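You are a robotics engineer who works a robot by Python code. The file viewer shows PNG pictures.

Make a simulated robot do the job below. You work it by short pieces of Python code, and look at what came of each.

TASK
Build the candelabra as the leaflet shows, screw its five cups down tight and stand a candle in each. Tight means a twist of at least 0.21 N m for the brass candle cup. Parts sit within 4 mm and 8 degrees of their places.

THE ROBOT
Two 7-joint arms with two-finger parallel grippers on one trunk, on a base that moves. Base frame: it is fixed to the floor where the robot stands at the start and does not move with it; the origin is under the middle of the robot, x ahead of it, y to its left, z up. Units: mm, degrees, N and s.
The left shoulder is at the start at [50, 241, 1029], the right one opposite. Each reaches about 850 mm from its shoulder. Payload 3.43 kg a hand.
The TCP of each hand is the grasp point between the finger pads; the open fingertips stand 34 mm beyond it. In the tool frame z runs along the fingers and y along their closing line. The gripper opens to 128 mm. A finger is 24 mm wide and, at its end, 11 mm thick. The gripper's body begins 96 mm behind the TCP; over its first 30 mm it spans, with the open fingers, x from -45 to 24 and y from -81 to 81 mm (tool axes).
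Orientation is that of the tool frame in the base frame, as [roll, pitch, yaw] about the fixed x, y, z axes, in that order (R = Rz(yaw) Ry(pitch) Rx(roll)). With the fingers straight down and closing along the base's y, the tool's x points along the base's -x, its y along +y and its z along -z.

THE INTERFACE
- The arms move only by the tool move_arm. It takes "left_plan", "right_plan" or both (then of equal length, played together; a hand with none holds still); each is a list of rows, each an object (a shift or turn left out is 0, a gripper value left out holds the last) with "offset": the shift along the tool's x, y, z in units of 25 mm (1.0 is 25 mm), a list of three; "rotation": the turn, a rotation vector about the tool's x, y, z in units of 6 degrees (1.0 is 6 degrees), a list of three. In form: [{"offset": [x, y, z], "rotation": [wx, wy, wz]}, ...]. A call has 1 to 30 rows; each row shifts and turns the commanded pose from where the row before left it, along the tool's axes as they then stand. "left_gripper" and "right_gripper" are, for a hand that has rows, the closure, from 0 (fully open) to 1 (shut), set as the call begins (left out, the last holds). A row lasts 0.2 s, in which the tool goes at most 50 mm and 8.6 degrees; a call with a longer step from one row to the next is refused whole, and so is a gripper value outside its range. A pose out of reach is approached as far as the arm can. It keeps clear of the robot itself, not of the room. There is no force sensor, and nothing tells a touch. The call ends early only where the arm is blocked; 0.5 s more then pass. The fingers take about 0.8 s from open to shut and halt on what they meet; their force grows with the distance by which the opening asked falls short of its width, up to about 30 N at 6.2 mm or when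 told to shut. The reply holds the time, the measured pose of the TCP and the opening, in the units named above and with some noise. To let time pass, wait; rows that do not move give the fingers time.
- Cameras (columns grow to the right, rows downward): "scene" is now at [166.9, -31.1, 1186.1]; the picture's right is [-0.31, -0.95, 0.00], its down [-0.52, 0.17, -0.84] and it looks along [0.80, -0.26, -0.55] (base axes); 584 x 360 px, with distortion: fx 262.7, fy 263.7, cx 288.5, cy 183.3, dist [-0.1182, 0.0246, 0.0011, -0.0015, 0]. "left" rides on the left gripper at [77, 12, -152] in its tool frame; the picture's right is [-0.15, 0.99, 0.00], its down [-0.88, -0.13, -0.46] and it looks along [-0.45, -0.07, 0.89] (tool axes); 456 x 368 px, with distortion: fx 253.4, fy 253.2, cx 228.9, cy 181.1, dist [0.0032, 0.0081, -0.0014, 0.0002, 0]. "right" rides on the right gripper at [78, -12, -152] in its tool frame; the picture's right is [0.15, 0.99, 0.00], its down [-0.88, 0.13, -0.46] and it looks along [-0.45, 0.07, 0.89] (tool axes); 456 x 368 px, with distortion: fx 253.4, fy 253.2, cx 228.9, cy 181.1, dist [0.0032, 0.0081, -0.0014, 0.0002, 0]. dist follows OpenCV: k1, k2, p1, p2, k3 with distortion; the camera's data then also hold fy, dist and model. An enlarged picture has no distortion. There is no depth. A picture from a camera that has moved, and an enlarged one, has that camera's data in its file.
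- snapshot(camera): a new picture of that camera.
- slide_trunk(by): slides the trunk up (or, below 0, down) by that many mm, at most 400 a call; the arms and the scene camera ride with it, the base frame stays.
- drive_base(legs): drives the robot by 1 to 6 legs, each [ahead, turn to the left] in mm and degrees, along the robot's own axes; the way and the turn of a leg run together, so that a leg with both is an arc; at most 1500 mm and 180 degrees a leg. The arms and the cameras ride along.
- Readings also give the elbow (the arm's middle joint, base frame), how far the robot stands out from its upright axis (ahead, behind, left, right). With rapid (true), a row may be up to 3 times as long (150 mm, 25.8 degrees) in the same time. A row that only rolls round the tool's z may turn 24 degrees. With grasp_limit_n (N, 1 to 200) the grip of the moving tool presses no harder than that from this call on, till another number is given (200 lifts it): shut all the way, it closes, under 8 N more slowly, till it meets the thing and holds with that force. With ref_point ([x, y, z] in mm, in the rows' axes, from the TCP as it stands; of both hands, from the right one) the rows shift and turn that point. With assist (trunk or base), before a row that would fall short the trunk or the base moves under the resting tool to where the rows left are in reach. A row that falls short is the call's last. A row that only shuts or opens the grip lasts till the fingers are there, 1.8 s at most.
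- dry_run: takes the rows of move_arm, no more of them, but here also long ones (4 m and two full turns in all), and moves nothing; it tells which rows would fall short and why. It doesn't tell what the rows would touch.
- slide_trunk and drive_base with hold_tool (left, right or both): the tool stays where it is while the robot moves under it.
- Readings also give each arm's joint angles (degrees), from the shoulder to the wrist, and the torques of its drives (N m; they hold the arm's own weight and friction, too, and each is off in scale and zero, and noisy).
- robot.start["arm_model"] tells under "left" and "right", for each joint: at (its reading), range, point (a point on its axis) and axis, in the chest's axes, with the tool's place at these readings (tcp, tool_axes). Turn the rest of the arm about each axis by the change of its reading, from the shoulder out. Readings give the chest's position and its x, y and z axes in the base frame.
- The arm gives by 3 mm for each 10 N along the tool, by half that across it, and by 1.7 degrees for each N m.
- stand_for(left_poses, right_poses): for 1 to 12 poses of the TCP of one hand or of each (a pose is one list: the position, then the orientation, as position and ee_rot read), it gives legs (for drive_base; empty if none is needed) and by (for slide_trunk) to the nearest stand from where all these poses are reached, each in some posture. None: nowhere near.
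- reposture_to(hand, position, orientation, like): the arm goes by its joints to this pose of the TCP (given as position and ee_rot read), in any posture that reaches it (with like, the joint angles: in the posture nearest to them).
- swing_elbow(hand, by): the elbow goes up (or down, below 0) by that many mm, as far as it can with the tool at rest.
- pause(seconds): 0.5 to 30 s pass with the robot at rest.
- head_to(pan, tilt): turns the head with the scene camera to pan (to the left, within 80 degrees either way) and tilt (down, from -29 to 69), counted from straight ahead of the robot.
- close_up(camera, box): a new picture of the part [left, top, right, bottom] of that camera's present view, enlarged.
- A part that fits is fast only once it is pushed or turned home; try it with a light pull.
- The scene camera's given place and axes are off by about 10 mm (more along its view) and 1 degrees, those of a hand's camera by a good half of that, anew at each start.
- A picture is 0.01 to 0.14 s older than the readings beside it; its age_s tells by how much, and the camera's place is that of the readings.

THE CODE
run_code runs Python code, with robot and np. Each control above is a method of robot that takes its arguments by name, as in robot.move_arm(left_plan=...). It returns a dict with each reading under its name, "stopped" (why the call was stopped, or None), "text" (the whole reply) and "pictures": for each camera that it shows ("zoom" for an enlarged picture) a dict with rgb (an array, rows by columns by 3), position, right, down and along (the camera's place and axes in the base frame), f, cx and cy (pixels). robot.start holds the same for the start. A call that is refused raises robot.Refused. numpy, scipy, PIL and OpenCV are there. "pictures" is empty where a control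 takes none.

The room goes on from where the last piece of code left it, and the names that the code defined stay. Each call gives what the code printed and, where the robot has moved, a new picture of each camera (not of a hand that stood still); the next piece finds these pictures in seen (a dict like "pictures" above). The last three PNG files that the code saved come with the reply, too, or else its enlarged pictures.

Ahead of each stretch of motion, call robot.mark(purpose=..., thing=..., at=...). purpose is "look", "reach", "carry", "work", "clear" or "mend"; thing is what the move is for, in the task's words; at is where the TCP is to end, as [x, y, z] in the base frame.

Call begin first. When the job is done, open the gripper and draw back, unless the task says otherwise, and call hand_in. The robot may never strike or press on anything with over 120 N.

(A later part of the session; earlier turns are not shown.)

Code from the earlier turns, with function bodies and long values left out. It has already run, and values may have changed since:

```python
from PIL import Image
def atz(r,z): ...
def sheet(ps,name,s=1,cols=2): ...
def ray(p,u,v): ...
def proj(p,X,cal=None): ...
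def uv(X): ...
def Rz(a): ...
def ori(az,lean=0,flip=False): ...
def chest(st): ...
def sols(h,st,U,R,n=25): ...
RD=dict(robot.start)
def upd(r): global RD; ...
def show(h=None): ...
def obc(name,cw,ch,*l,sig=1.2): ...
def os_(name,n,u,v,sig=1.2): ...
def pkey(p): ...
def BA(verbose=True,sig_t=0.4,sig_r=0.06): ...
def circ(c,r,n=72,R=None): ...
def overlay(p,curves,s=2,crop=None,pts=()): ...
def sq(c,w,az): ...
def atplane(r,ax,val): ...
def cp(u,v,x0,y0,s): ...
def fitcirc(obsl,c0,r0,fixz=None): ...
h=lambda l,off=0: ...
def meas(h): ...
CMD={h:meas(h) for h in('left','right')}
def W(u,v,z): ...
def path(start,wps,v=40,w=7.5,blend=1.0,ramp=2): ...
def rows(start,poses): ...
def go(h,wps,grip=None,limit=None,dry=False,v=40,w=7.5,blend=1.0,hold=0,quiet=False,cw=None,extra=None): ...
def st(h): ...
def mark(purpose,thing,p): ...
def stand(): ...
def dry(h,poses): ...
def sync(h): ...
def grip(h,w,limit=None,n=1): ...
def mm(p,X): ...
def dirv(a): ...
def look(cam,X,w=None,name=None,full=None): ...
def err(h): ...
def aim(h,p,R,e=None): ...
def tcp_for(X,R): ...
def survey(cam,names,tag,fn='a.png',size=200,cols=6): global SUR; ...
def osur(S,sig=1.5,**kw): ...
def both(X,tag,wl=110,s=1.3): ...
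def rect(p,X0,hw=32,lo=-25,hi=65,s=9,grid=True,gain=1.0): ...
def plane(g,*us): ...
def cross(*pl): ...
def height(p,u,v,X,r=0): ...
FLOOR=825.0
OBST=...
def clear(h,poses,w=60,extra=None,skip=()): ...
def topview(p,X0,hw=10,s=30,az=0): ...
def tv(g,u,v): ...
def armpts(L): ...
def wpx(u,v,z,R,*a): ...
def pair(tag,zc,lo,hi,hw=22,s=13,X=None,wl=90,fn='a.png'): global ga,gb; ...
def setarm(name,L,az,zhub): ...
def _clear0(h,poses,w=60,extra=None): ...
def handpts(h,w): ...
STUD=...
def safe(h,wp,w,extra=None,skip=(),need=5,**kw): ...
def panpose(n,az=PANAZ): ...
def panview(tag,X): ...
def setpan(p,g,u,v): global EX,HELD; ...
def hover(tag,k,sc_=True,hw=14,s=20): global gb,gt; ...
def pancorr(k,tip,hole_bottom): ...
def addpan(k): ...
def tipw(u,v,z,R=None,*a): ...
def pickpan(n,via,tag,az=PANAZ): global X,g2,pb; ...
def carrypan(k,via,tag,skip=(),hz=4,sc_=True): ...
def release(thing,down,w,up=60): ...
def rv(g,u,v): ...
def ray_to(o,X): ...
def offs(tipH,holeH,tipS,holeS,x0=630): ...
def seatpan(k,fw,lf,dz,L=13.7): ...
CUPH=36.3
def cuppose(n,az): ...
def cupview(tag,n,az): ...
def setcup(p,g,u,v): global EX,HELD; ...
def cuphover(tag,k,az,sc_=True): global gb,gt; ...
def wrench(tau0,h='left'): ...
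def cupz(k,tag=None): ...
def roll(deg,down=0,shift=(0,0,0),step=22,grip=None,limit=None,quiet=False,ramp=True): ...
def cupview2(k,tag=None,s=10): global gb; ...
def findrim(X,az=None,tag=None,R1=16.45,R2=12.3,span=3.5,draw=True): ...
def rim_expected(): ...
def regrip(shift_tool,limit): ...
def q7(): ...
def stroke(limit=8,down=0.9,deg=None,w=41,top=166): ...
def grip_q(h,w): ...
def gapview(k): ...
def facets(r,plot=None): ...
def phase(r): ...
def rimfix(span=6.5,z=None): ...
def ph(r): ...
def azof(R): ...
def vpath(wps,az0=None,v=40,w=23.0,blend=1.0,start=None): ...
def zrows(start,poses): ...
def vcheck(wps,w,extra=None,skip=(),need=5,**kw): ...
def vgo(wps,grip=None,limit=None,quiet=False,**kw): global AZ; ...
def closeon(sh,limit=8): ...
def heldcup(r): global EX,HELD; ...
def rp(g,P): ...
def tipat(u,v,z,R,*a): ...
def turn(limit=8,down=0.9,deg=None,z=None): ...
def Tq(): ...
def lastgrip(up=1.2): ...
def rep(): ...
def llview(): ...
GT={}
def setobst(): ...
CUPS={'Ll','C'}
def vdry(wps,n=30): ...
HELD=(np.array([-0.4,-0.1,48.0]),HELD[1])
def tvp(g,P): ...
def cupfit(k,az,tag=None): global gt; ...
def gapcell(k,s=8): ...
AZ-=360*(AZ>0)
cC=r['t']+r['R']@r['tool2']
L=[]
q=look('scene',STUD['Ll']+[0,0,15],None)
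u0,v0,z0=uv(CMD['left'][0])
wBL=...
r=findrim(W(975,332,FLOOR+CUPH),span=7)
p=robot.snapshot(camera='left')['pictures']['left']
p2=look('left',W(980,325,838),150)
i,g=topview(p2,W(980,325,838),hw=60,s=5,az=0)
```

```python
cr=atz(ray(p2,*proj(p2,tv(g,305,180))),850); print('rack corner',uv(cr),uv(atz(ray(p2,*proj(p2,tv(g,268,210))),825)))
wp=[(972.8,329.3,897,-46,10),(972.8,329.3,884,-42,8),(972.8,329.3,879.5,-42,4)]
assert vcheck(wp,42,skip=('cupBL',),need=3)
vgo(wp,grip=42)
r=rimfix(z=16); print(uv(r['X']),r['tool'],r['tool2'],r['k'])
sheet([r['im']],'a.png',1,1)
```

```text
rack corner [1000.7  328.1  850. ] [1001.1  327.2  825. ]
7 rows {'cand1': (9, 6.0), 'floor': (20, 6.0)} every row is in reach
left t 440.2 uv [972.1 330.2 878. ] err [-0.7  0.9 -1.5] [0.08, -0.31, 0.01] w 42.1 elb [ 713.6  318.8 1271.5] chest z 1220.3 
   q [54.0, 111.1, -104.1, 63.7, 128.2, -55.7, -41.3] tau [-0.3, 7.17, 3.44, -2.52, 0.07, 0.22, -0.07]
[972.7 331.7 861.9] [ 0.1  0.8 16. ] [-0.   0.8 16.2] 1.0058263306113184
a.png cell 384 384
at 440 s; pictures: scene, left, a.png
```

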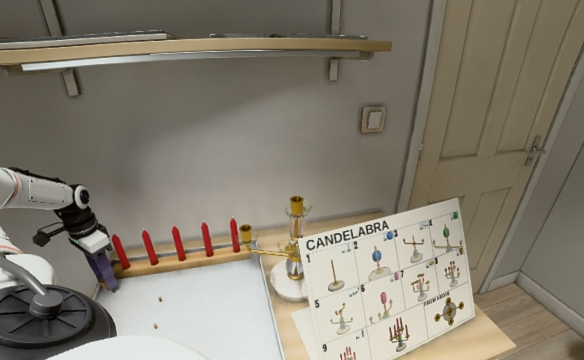

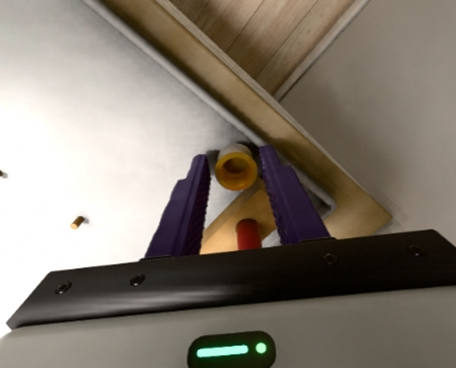

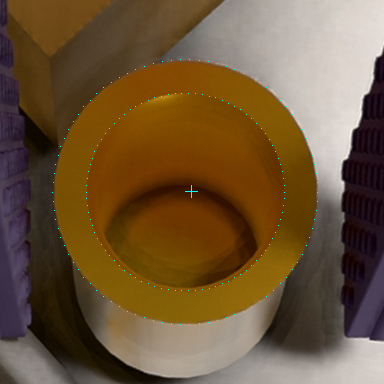

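```python
grip('left',0,limit=22)
r=rimfix(z=16.2); print(uv(r['X']),r['tool'],r['tool2'],r['k']); heldcup(r); HELD=(np.array([r['tool'][0],r['tool'][1],52.5]),HELD[1]); EX=HELD[0]+np.r_[circ([0,0,0],10,12),circ([0,0,-9],15,16)]; del OBST['cupBL']
u0,v0,z0=uv(CMD['left'][0]); us,vs,zs=uv(STUD['Sf'])
wp=[(u0-4,v0-1,z0+42,-40,16),(925,230,1000,-15),(945,0,1088,42),(956,-120,1104,72),(us,vs+6,1103,95,28),(us,vs,zs+52.5+16,103,12),(us,vs,zs+52.5+7,105,6)]
vcheck(wp,30,EX,skip=('StudSf',),v=36); print(vdry(wp+[(us,vs,zs+40,105),(us,vs,zs+40,-215)]))
sheet([r['im']],'a.png',1,1)
```

```text
left t 441.4 uv [972.3 330.3 878. ] err [-0.5  1.  -1.5] [0.08, -0.31, 0.01] w 30.2 elb [ 713.6  318.8 1271.5] chest z 1220.3 
   q [53.9, 111.1, -104.1, 63.7, 128.2, -55.7, -41.2] tau [-0.46, 7.36, 3.48, -2.72, 0.13, 0.09, -0.04]
[972.6 331.1 861.6] [-0.2  0.  16.2] [-1.  -0.  18.1] 0.9964921433603253
25 rows {'floor': (5, 0.0), 'panSf': (9, 24.0), 'cand1': (12, 0.0), 'shelf': (13, 18.0), 'panC': (20, 20.0), 'SendSf': (21, 24.0)} every row is in reach
every row is in reach
a.png cell 384 384
at 441 s; pictures: scene, left, a.png
```

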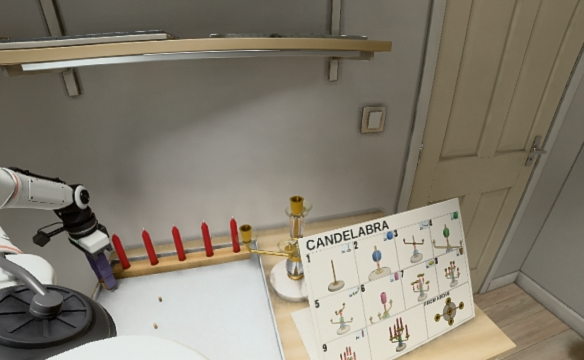

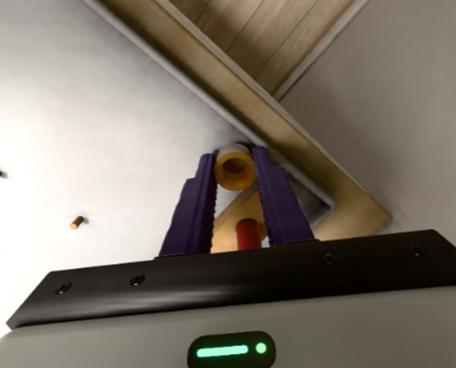

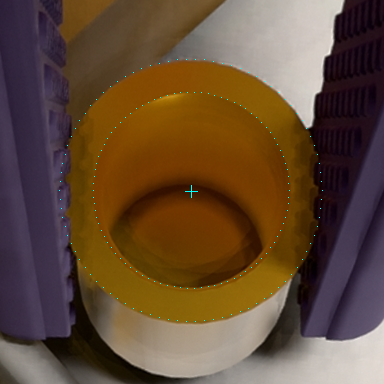

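```python
wp=[(u0-4,v0-1,z0+42,-40,16),(925,230,995,-15),(945,10,1068,42),(957,-130,1092,76),(us,vs+4,1096,98,24),(us,vs,zs+52.5+13,104,8),(us,vs,zs+52.5+7.5,105,5)]
assert vcheck(wp,30,EX,skip=('StudSf',),v=36)
mark('carry','fourth cup',W(us,vs,zs+45))
vgo(wp,v=36)
cupfit('Sf',105)
```

```text
25 rows {'floor': (5, 0.0), 'panSf': (9, 24.0), 'cand1': (12, 0.0), 'panC': (18, 20.0), 'SendSf': (21, 24.0), 'shelf': (22, 20.0)} every row is in reach
left t 446.7 uv [ 953.8 -217.4 1080.2] err [ 0.   0.9 -4.8] [-0.0, -0.1, 0.11] w 30.2 elb [ 757.4    4.9 1343.1] chest z 1220.3 
   q [-56.2, 141.0, 26.5, 46.9, 136.4, -82.3, 156.8] tau [22.38, 3.38, 3.02, -3.54, 0.02, 0.22, -0.03]
cup bottom [ 954.1 -218.9 1028.6] stud [ 953.8 -218.3 1025. ]
at 447 s; pictures: scene, left, a.png
```

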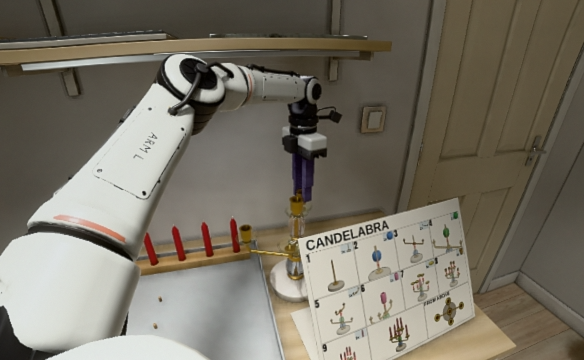

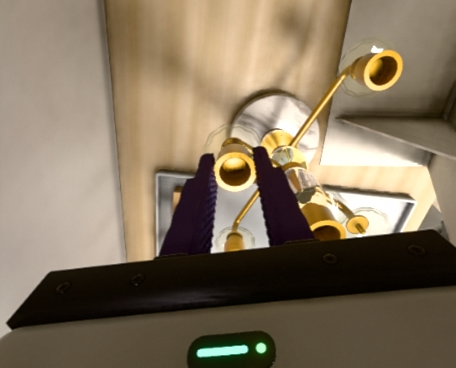

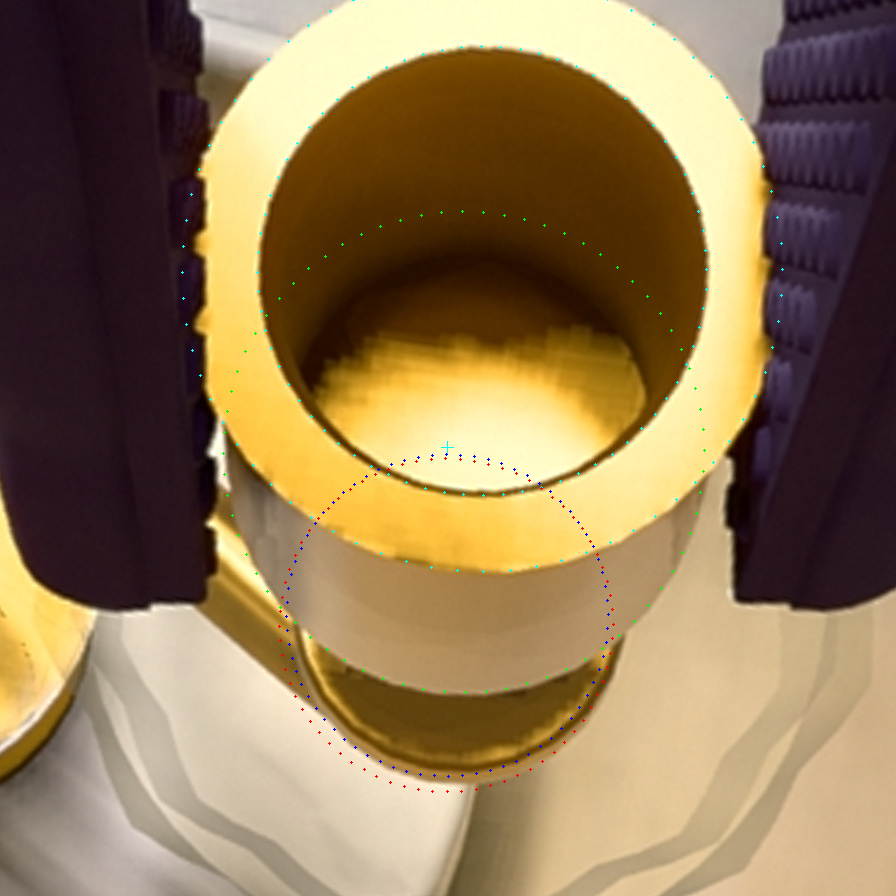

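```python
p0,R0=CMD['left']
go('left',[(p0+R0@[-0.5,-0.8,1.8],R0)],v=1.2,blend=0); cupfit('Sf',105)
```

```text
left t 447.4 uv [ 954.6 -217.1 1079.4] err [ 0.1  0.5 -3.8] [0.0, 0.0, 0.01] w 30.2 elb [ 760.1    7.5 1339.7] chest z 1220.3 
   q [-56.6, 140.9, 26.5, 46.4, 136.4, -82.4, 156.3] tau [21.59, 3.5, 3.26, -3.85, 0.13, 0.23, -0.03]
cup bottom [ 957.2 -216.9 1026.3] stud [ 953.8 -218.3 1025. ]
at 447 s; pictures: scene, a.png
```

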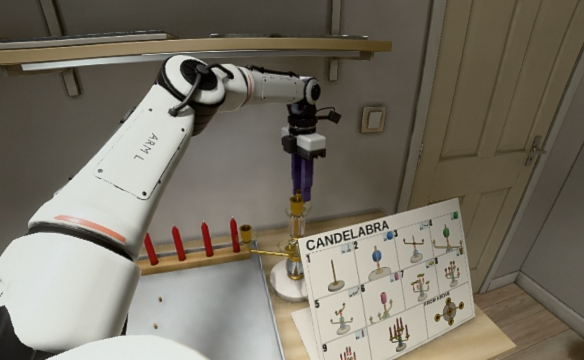

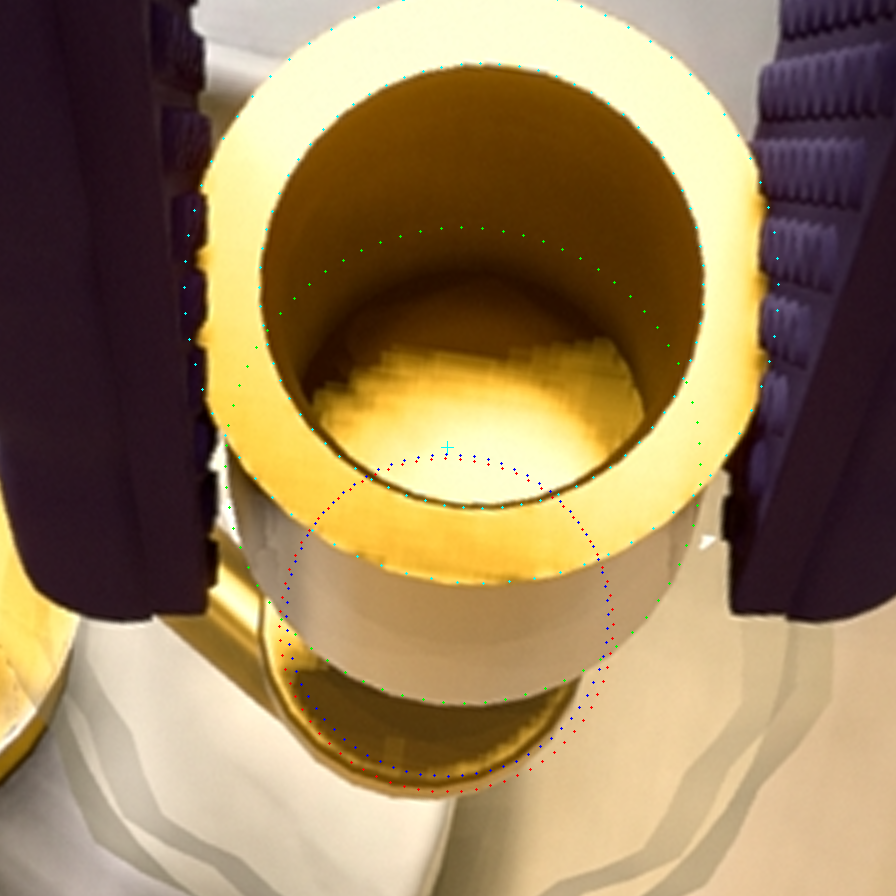

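```python
p0,R0=CMD['left']
go('left',[(p0+R0@[0.3,0.9,0],R0)],v=1.2,blend=0); cupfit('Sf',105)
```

```text
left t 447.9 uv [ 953.7 -217.7 1080.3] err [ 0.1  0.4 -2.9] [-0.0, -0.1, 0.11] w 30.2 elb [ 760.1    7.5 1339.7] chest z 1220.3 
   q [-56.5, 140.9, 26.5, 46.7, 136.4, -82.2, 156.6] tau [22.42, 4.16, 2.95, -3.65, 0.02, 0.19, -0.03]
cup bottom [ 955.8 -217.9 1026.8] stud [ 953.8 -218.3 1025. ]
at 448 s; pictures: scene, a.png
```

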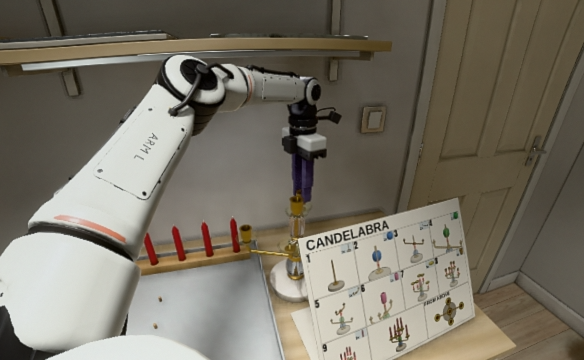

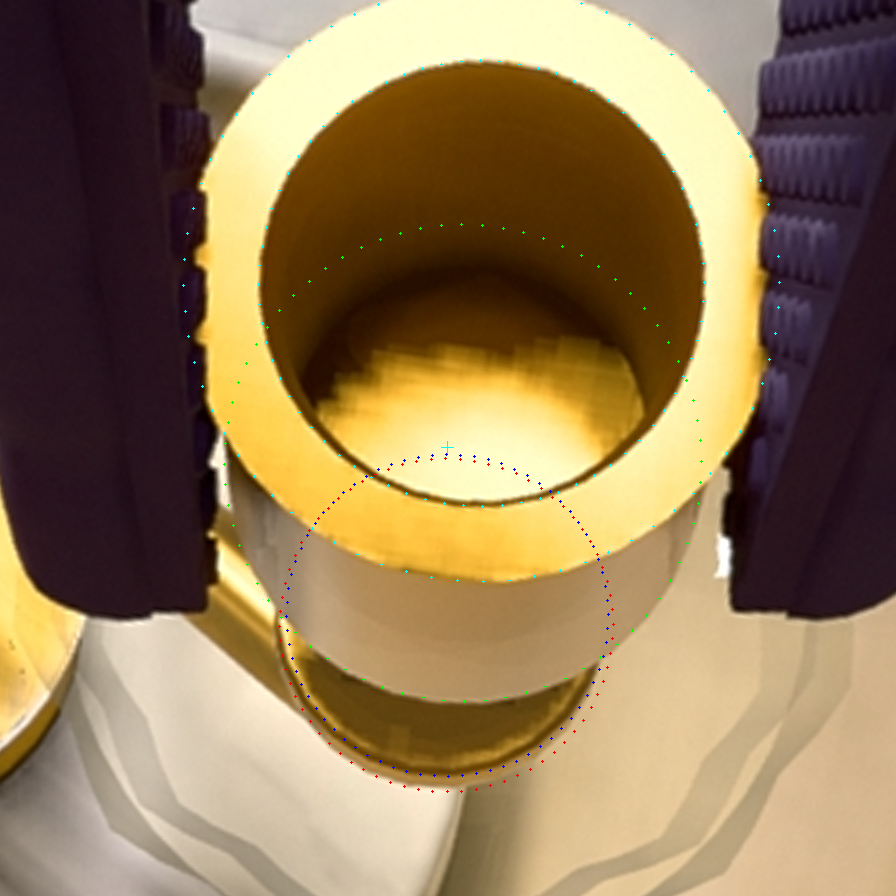

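```python
tau0=np.array(RD['left_joint torques']); p0,R0=CMD['left']
go('left',[(p0+R0@[0,0.6,5.5],R0)],v=1.8,blend=0); print(wrench(tau0)); cupfit('Sf',105)
```

```text
left t 449.1 uv [ 955.1 -216.6 1075.4] err [ 2.   1.6 -2.3] [-0.1, 0.0, 0.01] w 30.2 elb [ 758.6    9.9 1340.6] chest z 1220.3 
   q [-56.4, 140.5, 26.4, 47.6, 136.2, -81.4, 156.8] tau [20.95, 3.93, 3.16, -3.9, -0.03, -0.06, -0.04]
(array([ 0.4, -0.7,  1.1]), -0.01)
cup bottom [ 953.1 -217.9 1021.6] stud [ 953.8 -218.3 1025. ]
at 449 s; pictures: scene, left, a.png
```

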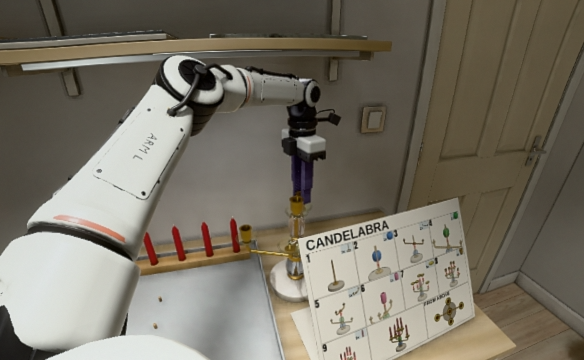

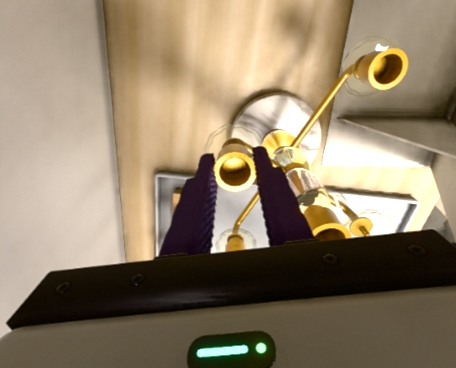

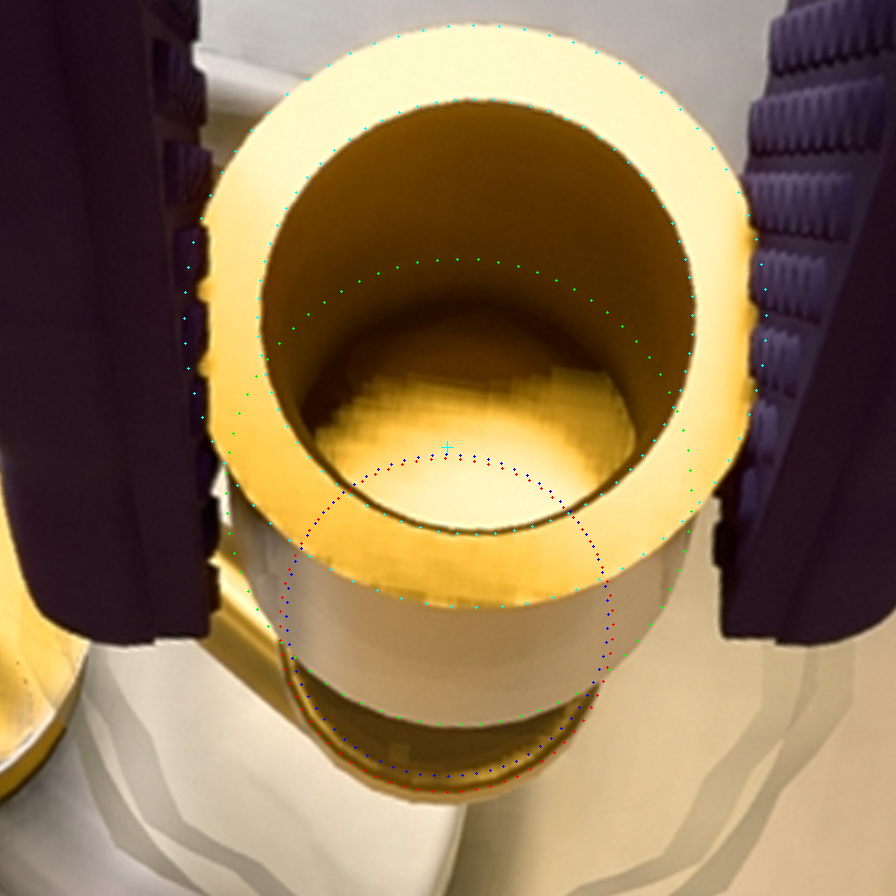

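```python
p0,R0=CMD['left']
go('left',[(p0+R0@[0.5,0,3.8],R0)],v=1.4,blend=0); print(wrench(tau0)); cupfit('Sf',105)
```

```text
left t 449.9 uv [ 953.9 -218.1 1070.3] err [ 0.7  0.7 -3.6] [-0.1, 0.0, 0.01] w 30.1 elb [ 756.8   12.1 1341.1] chest z 1220.4 
   q [-56.8, 140.5, 26.5, 47.7, 136.2, -81.1, 156.9] tau [20.28, 2.88, 2.14, -2.92, -0.14, -0.04, -0.01]
(array([ 0. , -1.1,  3.8]), 0.02)
cup bottom [ 954.2 -215.9 1019.1] stud [ 953.8 -218.3 1025. ]
at 450 s; pictures: scene, left, a.png
```

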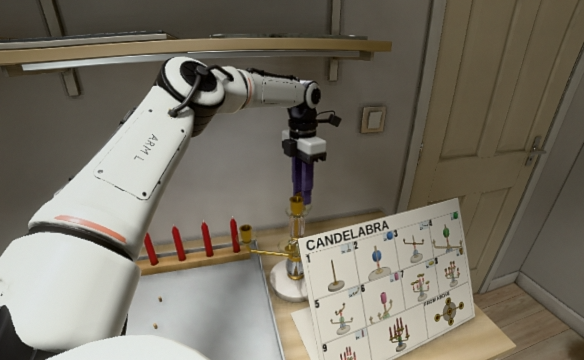

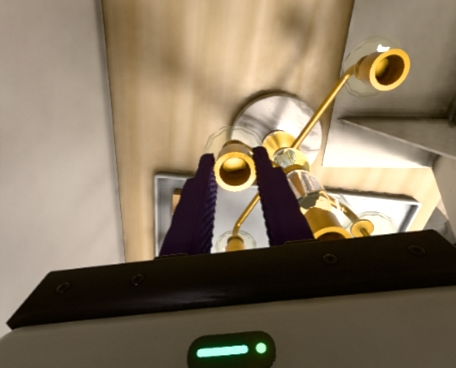

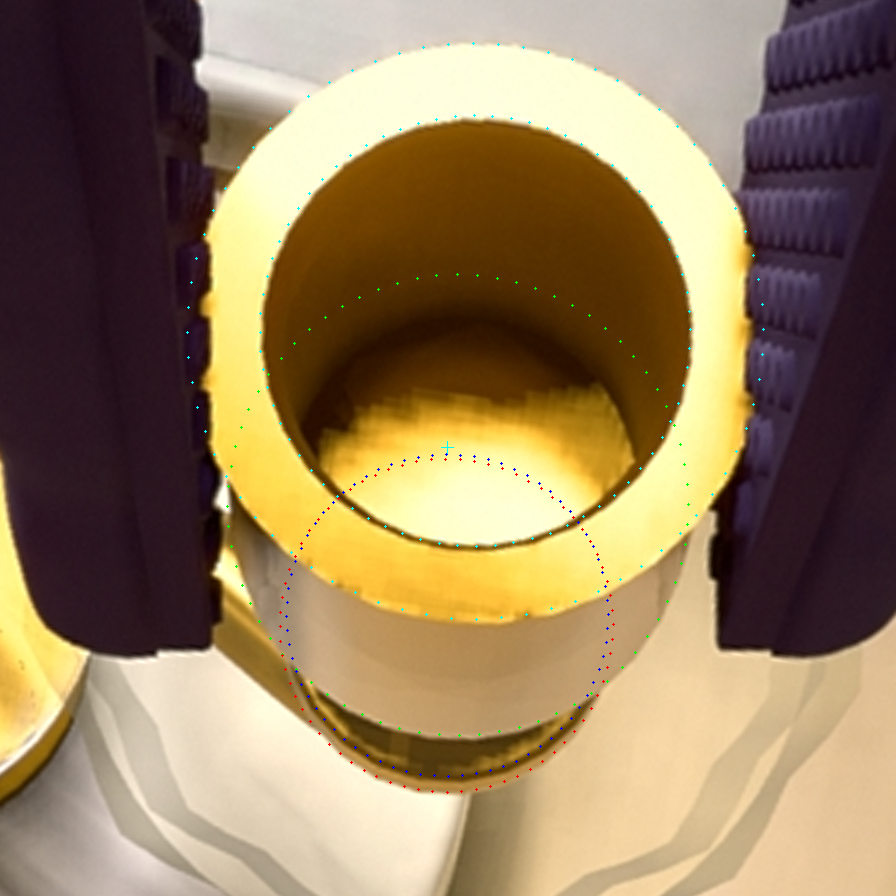

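```python
mark('work','fourth cup: screw it down',CMD['left'][0]-[0,0,8])
p0,R0=CMD['left']; print(clear('left',[(p0-[0,0,8],R0@Rz(a)) for a in range(0,331,15)],41,None,('StudSf',)))
roll(q7()+166,0.2,step=23.5); print(wrench(tau0),Tq()); L=[gapcell('Sf')]
tau0=np.array([21.7,3.7,3.1,-3.7,0.05,0.18,-0.04])
for i in range(3):
    grip_q('left',41); roll(-(166-q7()),down=4.5*(i==0),step=23.5,quiet=True); turn(); L.append(gapcell('Sf'))
    if Tq()>0.12: break
sheet(L,'a.png',1,4)
```

```text
{'panSf': (9, 22.0), 'panC': (17, 16.0), 'SendSf': (22, 0.0), 'cupC': (24, 1.5), 'pink': (28, 16.0)}
left t 453.5 uv [ 954.  -218.1 1071.2] err [ 0.8  0.7 -2.5] [-0.02, -0.14, 0.01] w 30.1 elb [ 776.8   28.  1300.5] chest z 1219.9 
   q [-65.5, 133.3, 55.0, 47.7, 113.2, -89.3, -160.1] tau [20.93, 3.87, 5.43, -1.35, 0.56, 0.7, -0.06]
(array([1.1, 2.9, 2.7]), -0.03) 0.024999999999999994
rim [ 0.8  0.  11. ] [ 0.1 -0.  12.6] k 0.998 t 462.4 w 30.7 30.7 q7 -160.1 F (array([-1.7,  2.1,  1.4]), -0.02) T 0.02 z 1065.3
rim [-0.9  0.9 11. ] [-1.5  0.8 12.2] k 1.000 t 471.1 w 30.5 29.5 q7 -160.5 F (array([ 2.4, -3.3,  1.6]), 0.01) T -0.01 z 1063.5
rim [ 0.9 -0.9 11. ] [ 0.1 -1.  12.7] k 0.997 t 481.0 w 29.9 29.5 q7 -160.2 F (array([-0.3, -4.2,  3.7]), -0.02) T 0.02 z 1062.6
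a.png cell 480 480
at 481 s; pictures: scene, left, a.png
```

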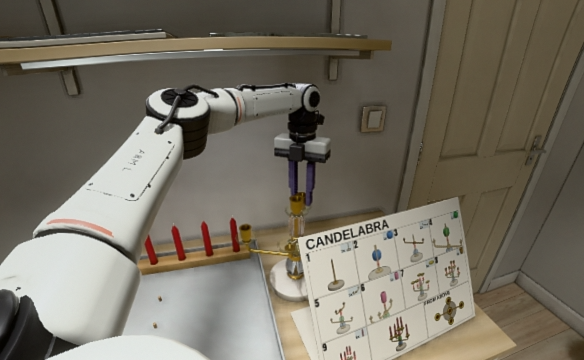

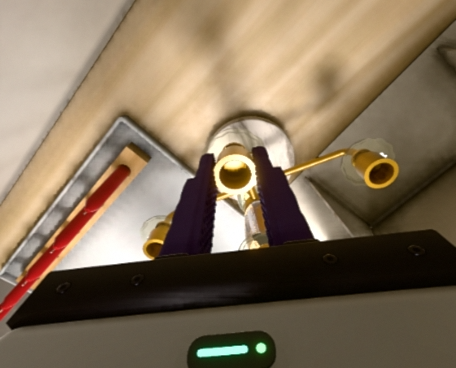

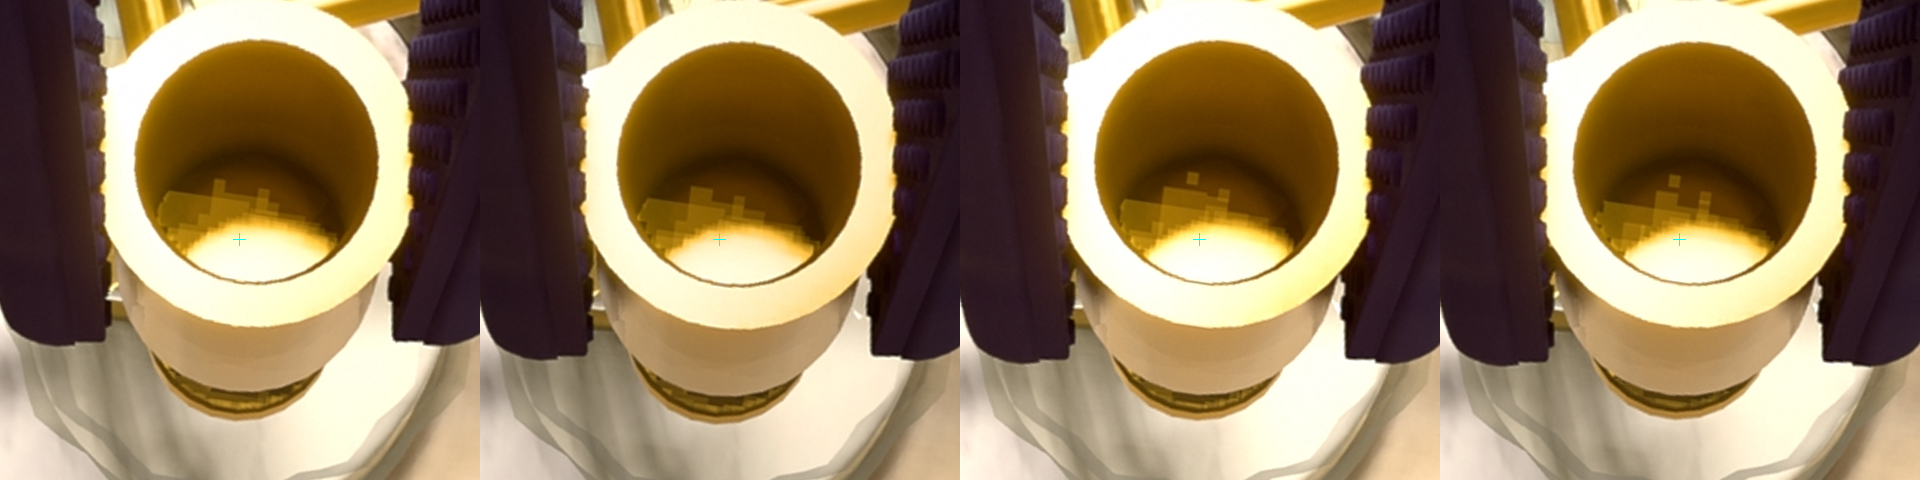

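```python
def lastgrip(up=1.0,back=330):
    grip_q('left',41); roll(-back,down=-up,step=23.5,quiet=True)
    r=rimfix(); sh=np.r_[r['tool2'][:2],0]; print('rim',r['tool'],r['tool2'],'k %.3f'%r['k'])
    p0,R0=CMD['left']; p1=p0+R0@(sh*0.8) if np.linalg.norm(sh)>0.9 else p0
    upd(robot.move_arm(left_plan=rows(CMD['left'],[(p1,R0)])+[{}]*(3 if np.linalg.norm(sh)>0.9 else 0),left_gripper=1.0,grasp_limit_n=200)); CMD['left']=(p1,R0)
    rep()
lastgrip(0.0); roll(160,0.4,step=22,quiet=True); rep()
if Tq()<0.22: roll(80,0.2,step=16,quiet=True); rep()
sheet([gapcell('Sf'),llview()],'a.png')
```

```text
rim [ 0.8 -0.2 11. ] [ 0.9 -0.1 10.7] k 1.009
t 486.7 q7 163.7 w 29.2 T -0.01 F [-2.1  2.   0.8] phase -0.5 rim [ 0.3 -0.2 11.9]
t 488.9 q7 8.9 w 29.2 T 0.15 F [ 2.1 -1.5  1.1] phase -0.3 rim [ 0.7  0.  11.1]
t 490.4 q7 -69.3 w 29.3 T 0.31 F [-1.2 -2.4  0.9] phase -2.8 rim [ 0.6  0.  11.1]
a.png cell 480 560
at 490 s; pictures: scene, left, a.png
```

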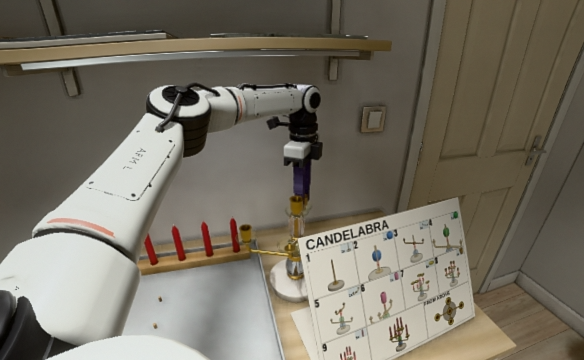

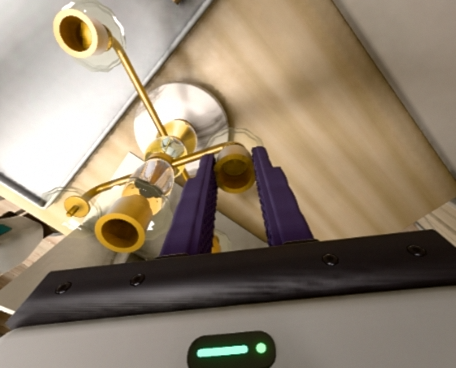

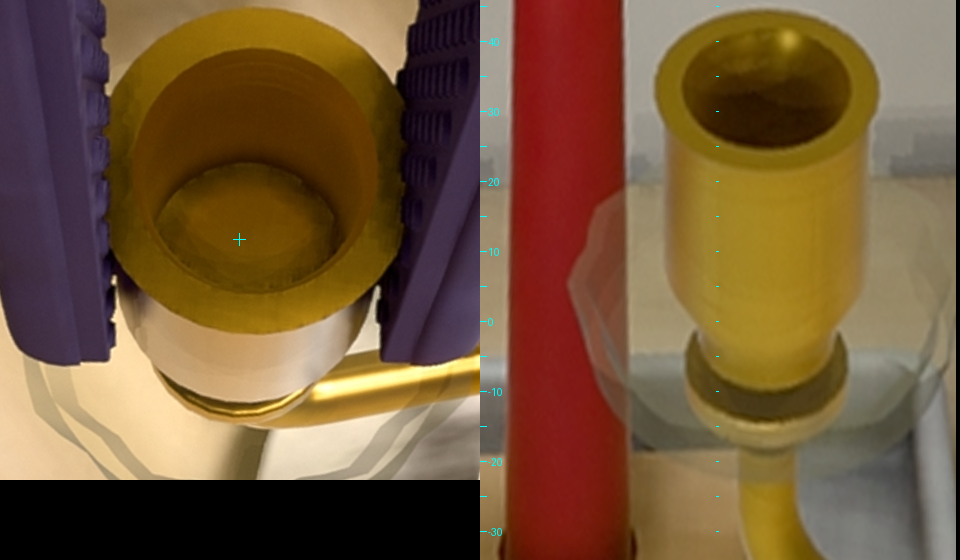

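```python
roll(20,0.05,step=8,quiet=True); rep()
```

```text
t 491.4 q7 -89.5 w 29.8 T 0.21 F [-2.1 -1.8  1.3] phase 2.5 rim [ 0.6  0.2 10.1]
at 491 s; pictures: scene, left, 1334_zoom.png
```

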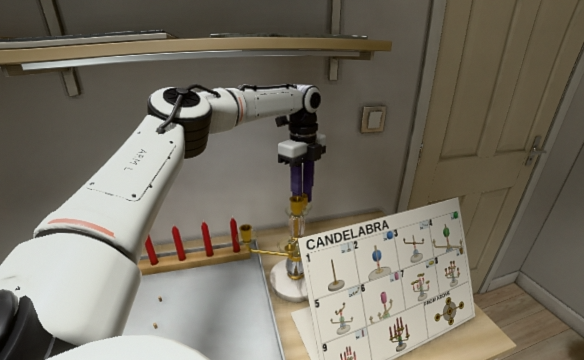

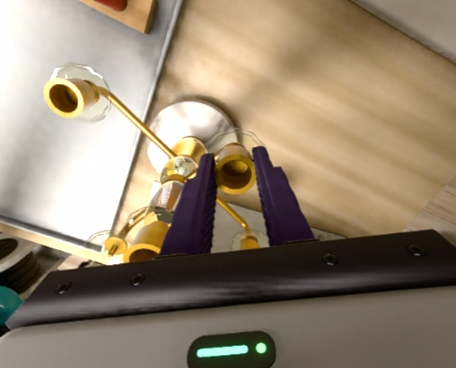

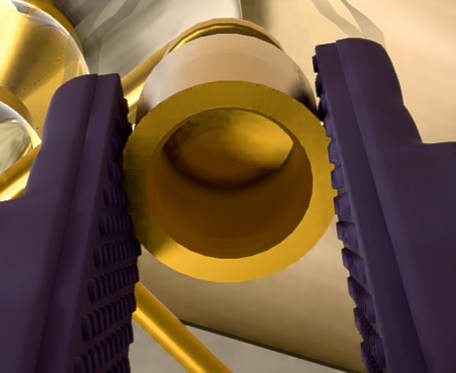

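```python
mark('clear','fourth cup',CMD['left'][0]+[0,0,32]); grip_q('left',45)
AZ=azof(CMD['left'][1]); AZ-=360*(AZ>0); r=rimfix(); cC=r['t']+r['R']@r['tool2']; print(AZ,uv(cC),r['tool2'])
STUD['Sf']=cC-[0,0,25]; CUPS.add('Sf'); setobst()
L=[]
for k,dz in(('Ll',25),('Sn',-14),('Lr',25)):
    X=STUD[k]+[0,0,dz]; p=look('left',X,80,'top3_'+k); i,GT[k]=topview(p,X,hw=26,s=8,az=0); GT[k]['p']=p; L.append(i)
for k in('Sn','C'):
    q=look('scene',STUD[k],None); i,GT['s'+k]=rect(q,STUD[k],hw=26,lo=-17,hi=35,s=8,gain=1.2); L.append(i)
q=look('scene',STUD['Ll']+[0,0,15],None); i,GT['sLl']=rect(q,STUD['Ll'],hw=26,lo=-10,hi=42,s=8,gain=1.2); L.append(i)
sheet(L,'a.png',1,3)
u0,v0,z0=uv(CMD['left'][0])
wFL=[(u0,v0,1099,AZ+3,14),(957,-130,1096,AZ+10),(930,-20,1055,AZ+20),(790,165,935,-110),(720,265,920,-97),(668,326,916,-90,20)]
vcheck(wFL,45,skip=('cupSf',)); print(vdry(wFL+[(668,326,874,-90)]))
```

```text
-147.89999999999995 [ 954.3 -216.3 1051.3] [-1.7  0.2 10.5]
a.png cell 416 416
24 rows {'panSf': (10, 0.0), 'panC': (15, 2.5), 'shelf': (20, 4.0), 'StudSf': (20, 0.0), 'cupFL': (21, 21.5), 'cupLl': (23, 8.5)} every row is in reach
every row is in reach
at 492 s; pictures: scene, left, a.png
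```

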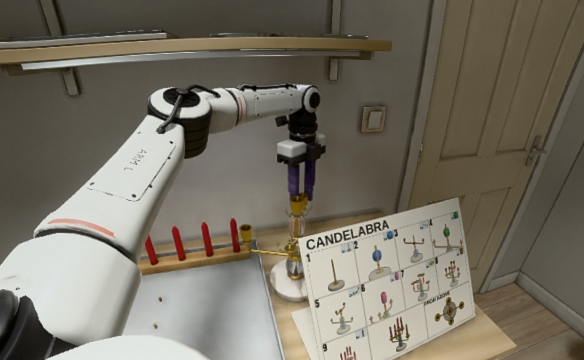

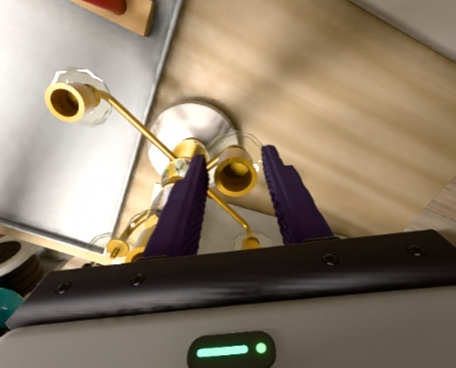

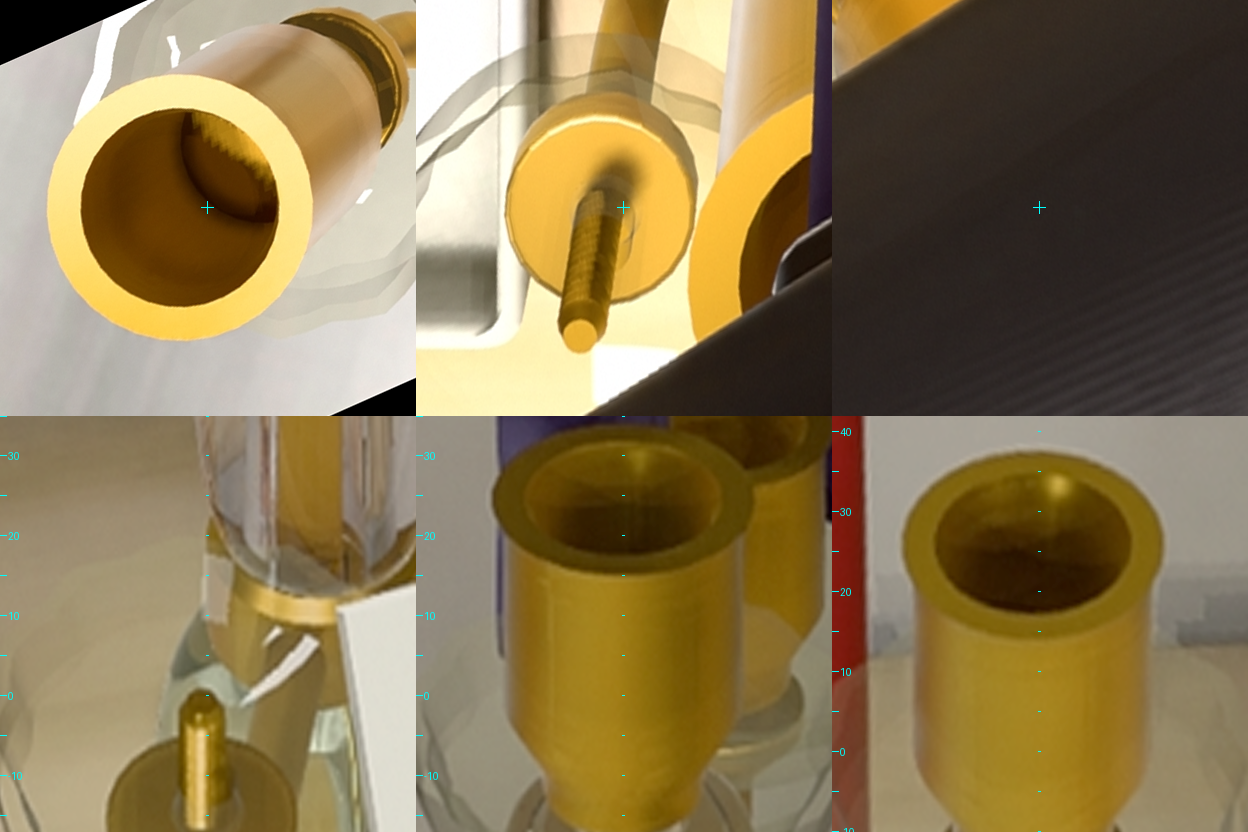

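```python
STUD['Sn']=W(807.2,-145.8,1025.6); STUD['Sf']=W(953.8,-218,1025.5); STUD['Ll']=W(932.8,-62.3,965.3); setobst()
mark('reach','fifth cup',W(668,326,873))
vgo(wFL)
r=findrim(W(668,326,FLOOR+CUPH),span=7); print(uv(r['X']),r['tool'],r['k'],r['score'])
sheet([r['im']],'a.png',1,1)
```

```text
left t 497.4 uv [665.9 325.4 910.7] err [-2.1 -0.6 -5.3] [0.24, -0.27, 0.31] w 45.2 elb [ 370.9  361.9 1086.3] chest z 1220.3 
   q [-64.5, -0.6, 85.4, 131.6, 67.2, -103.1, -78.4] tau [-10.26, 1.74, 4.74, 2.63, 0.02, 0.05, -0.01]
[667.6 324.  861.3] [-0.7  1.4 48.8] 0.9979500733103932 19.93938944240565
a.png cell 384 384
at 497 s; pictures: scene, left, a.png
```

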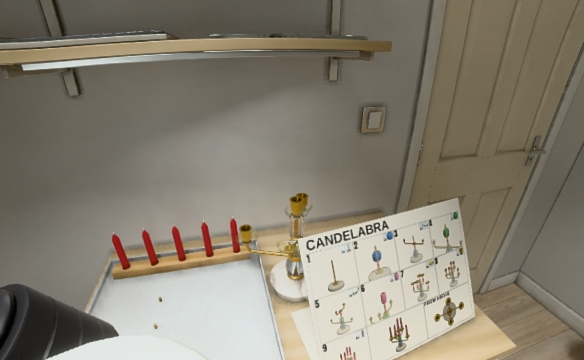

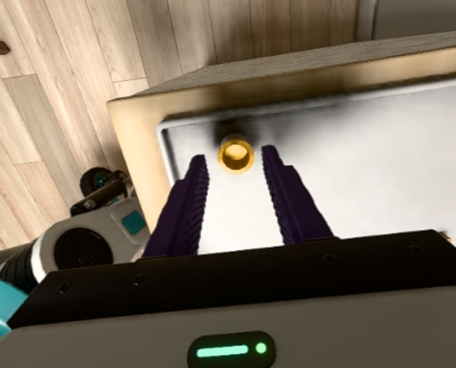

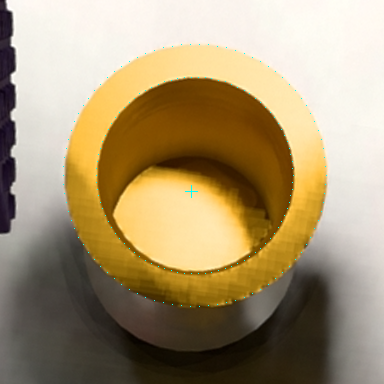

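```python
vgo([(668.2,324,884,-90,16),(668.2,324,875,-90,5)])
r=rimfix(); print(uv(r['X']),r['tool'],r['tool2'],r['k'])
L=[]; GC={}
for i in range(5):
    X=W(1025,292.5-81.6*i,0); q=look('scene',X+[0,0,910],None,'cand%d'%(i+1)); j,GC[i]=rect(q,X,hw=22,lo=835,hi=985,s=6); GC[i]['p']=q; L.append(j)
sheet(L,'a.png',1,5)
```

```text
left t 498.8 uv [666.9 324.3 870.7] err [-1.3  0.3 -4.3] [0.26, -0.17, 0.31] w 45.2 elb [ 371.3  346.3 1058.2] chest z 1219.7 
   q [-58.9, -2.7, 81.1, 129.1, 59.1, -101.7, -82.1] tau [-9.08, 1.79, 4.5, 3.01, -0.08, 0.22, -0.04]
[667.9 324.1 861.8] [-0.4  0.7 11. ] [0.3 0.8 9.6] 1.015468989430367
a.png cell 264 900
at 499 s; pictures: scene, left, a.png
```

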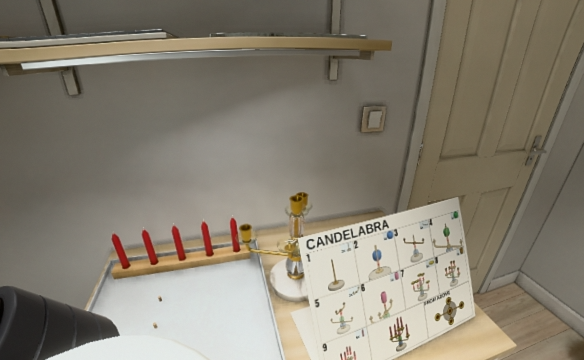

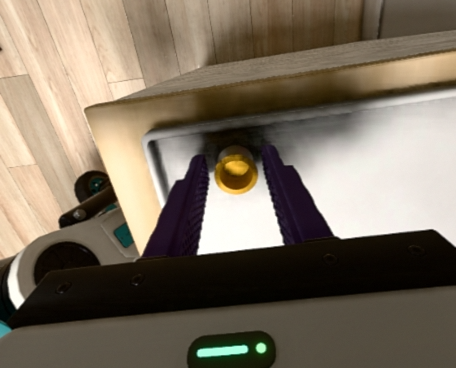

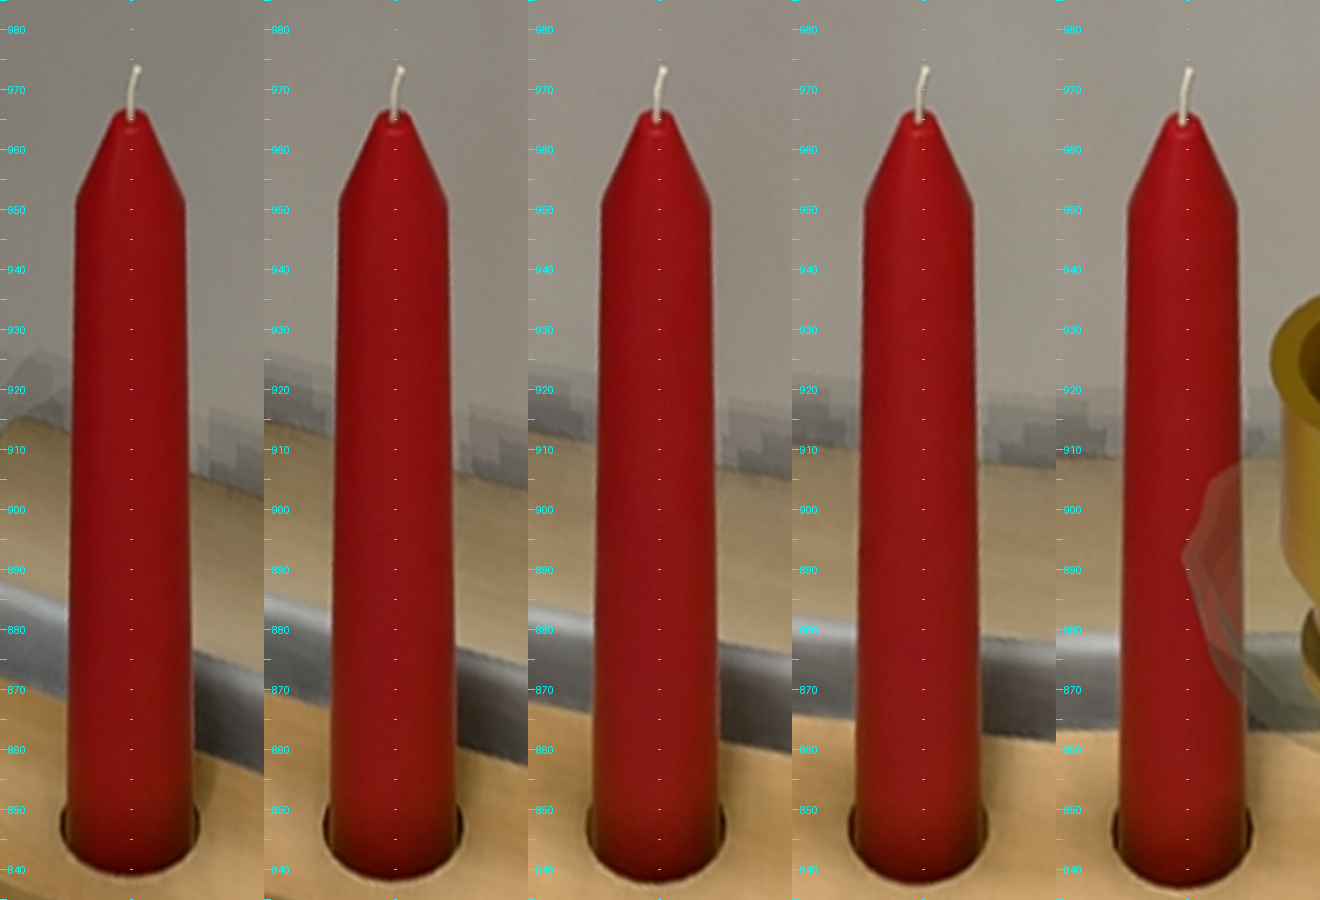

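```python
grip('left',0,limit=22)
r=rimfix(z=9.8); print(uv(r['X']),r['tool'],r['tool2'],r['k']); HELD=(np.array([r['tool'][0],r['tool'][1],46.1]),HELD[1]); EX=HELD[0]+np.r_[circ([0,0,0],10,12),circ([0,0,-9],15,16)]; del OBST['cupFL']
u0,v0,z0=uv(CMD['left'][0]); us,vs,zs=uv(STUD['Sn'])
wp=[(u0+3,v0-3,z0+38,-86,16),(725,262,925,-65),(790,150,965,-30),(815,-40,1085,22),(us+2,vs+12,1104,58,28),(us,vs,zs+46+18,69,10),(us,vs,zs+46+8,72,5)]
vcheck(wp,30,EX,skip=('StudSn',),v=36); print(vdry(wp+[(us,vs,zs+36,72),(us,vs,zs+36,-245)]))
sheet([r['im']],'a.png',1,1)
```

```text
left t 500.4 uv [667.1 324.2 870.7] err [-1.1  0.2 -4.3] [0.24, -0.27, 0.31] w 29.6 elb [ 368.2  348.3 1056.2] chest z 1219.7 
   q [-58.9, -2.7, 81.1, 129.1, 59.1, -101.6, -82.1] tau [-9.58, 1.73, 4.62, 3.02, 0.07, 0.1, -0.04]
[667.4 324.7 863. ] [ 0.4 -0.   9.8] [ 0.1 -0.  10.5] 1.002968103714041
26 rows {'floor': (7, 0.0), 'panSn': (10, 25.0), 'leaflet': (21, 25.0), 'SendSn': (22, 25.0), 'panC': (24, 23.0), 'cupC': (30, 24.0)} every row is in reach
every row is in reach
a.png cell 384 384
at 500 s; pictures: scene, left, a.png
```

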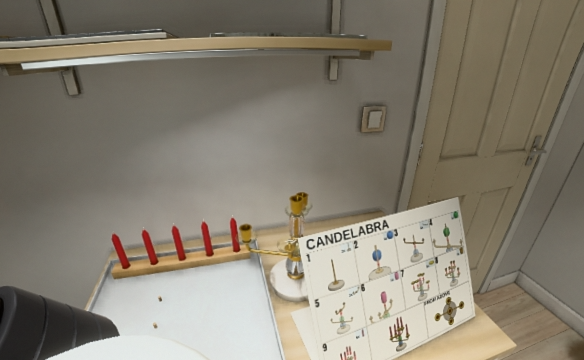

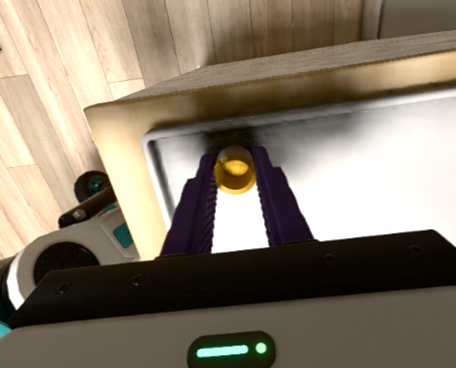

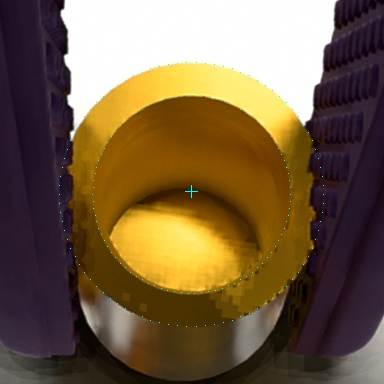

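```python
mark('carry','fifth cup',W(us,vs,zs+39))
vgo(wp,v=36)
cupfit('Sn',72); A=np.array(Image.open('a.png')); sheet([A,cupview2('Sn',s=10)],'a.png')
```

```text
left t 506.1 uv [ 805.7 -144.8 1073.7] err [-1.5  1.  -5.9] [0.14, 0.03, 0.11] w 0.1 elb [ 782.6  154.8 1303.5] chest z 1217.9 
   q [-44.8, 111.7, 51.1, 101.4, 105.8, -91.2, 161.9] tau [14.71, 4.39, 6.89, -0.86, 0.08, 0.08, 0.0]
cup bottom [ 807.3 -146.  1028.6] stud [ 807.2 -145.8 1025.6]
a.png cell 896 896
at 506 s; pictures: scene, left, a.png
```

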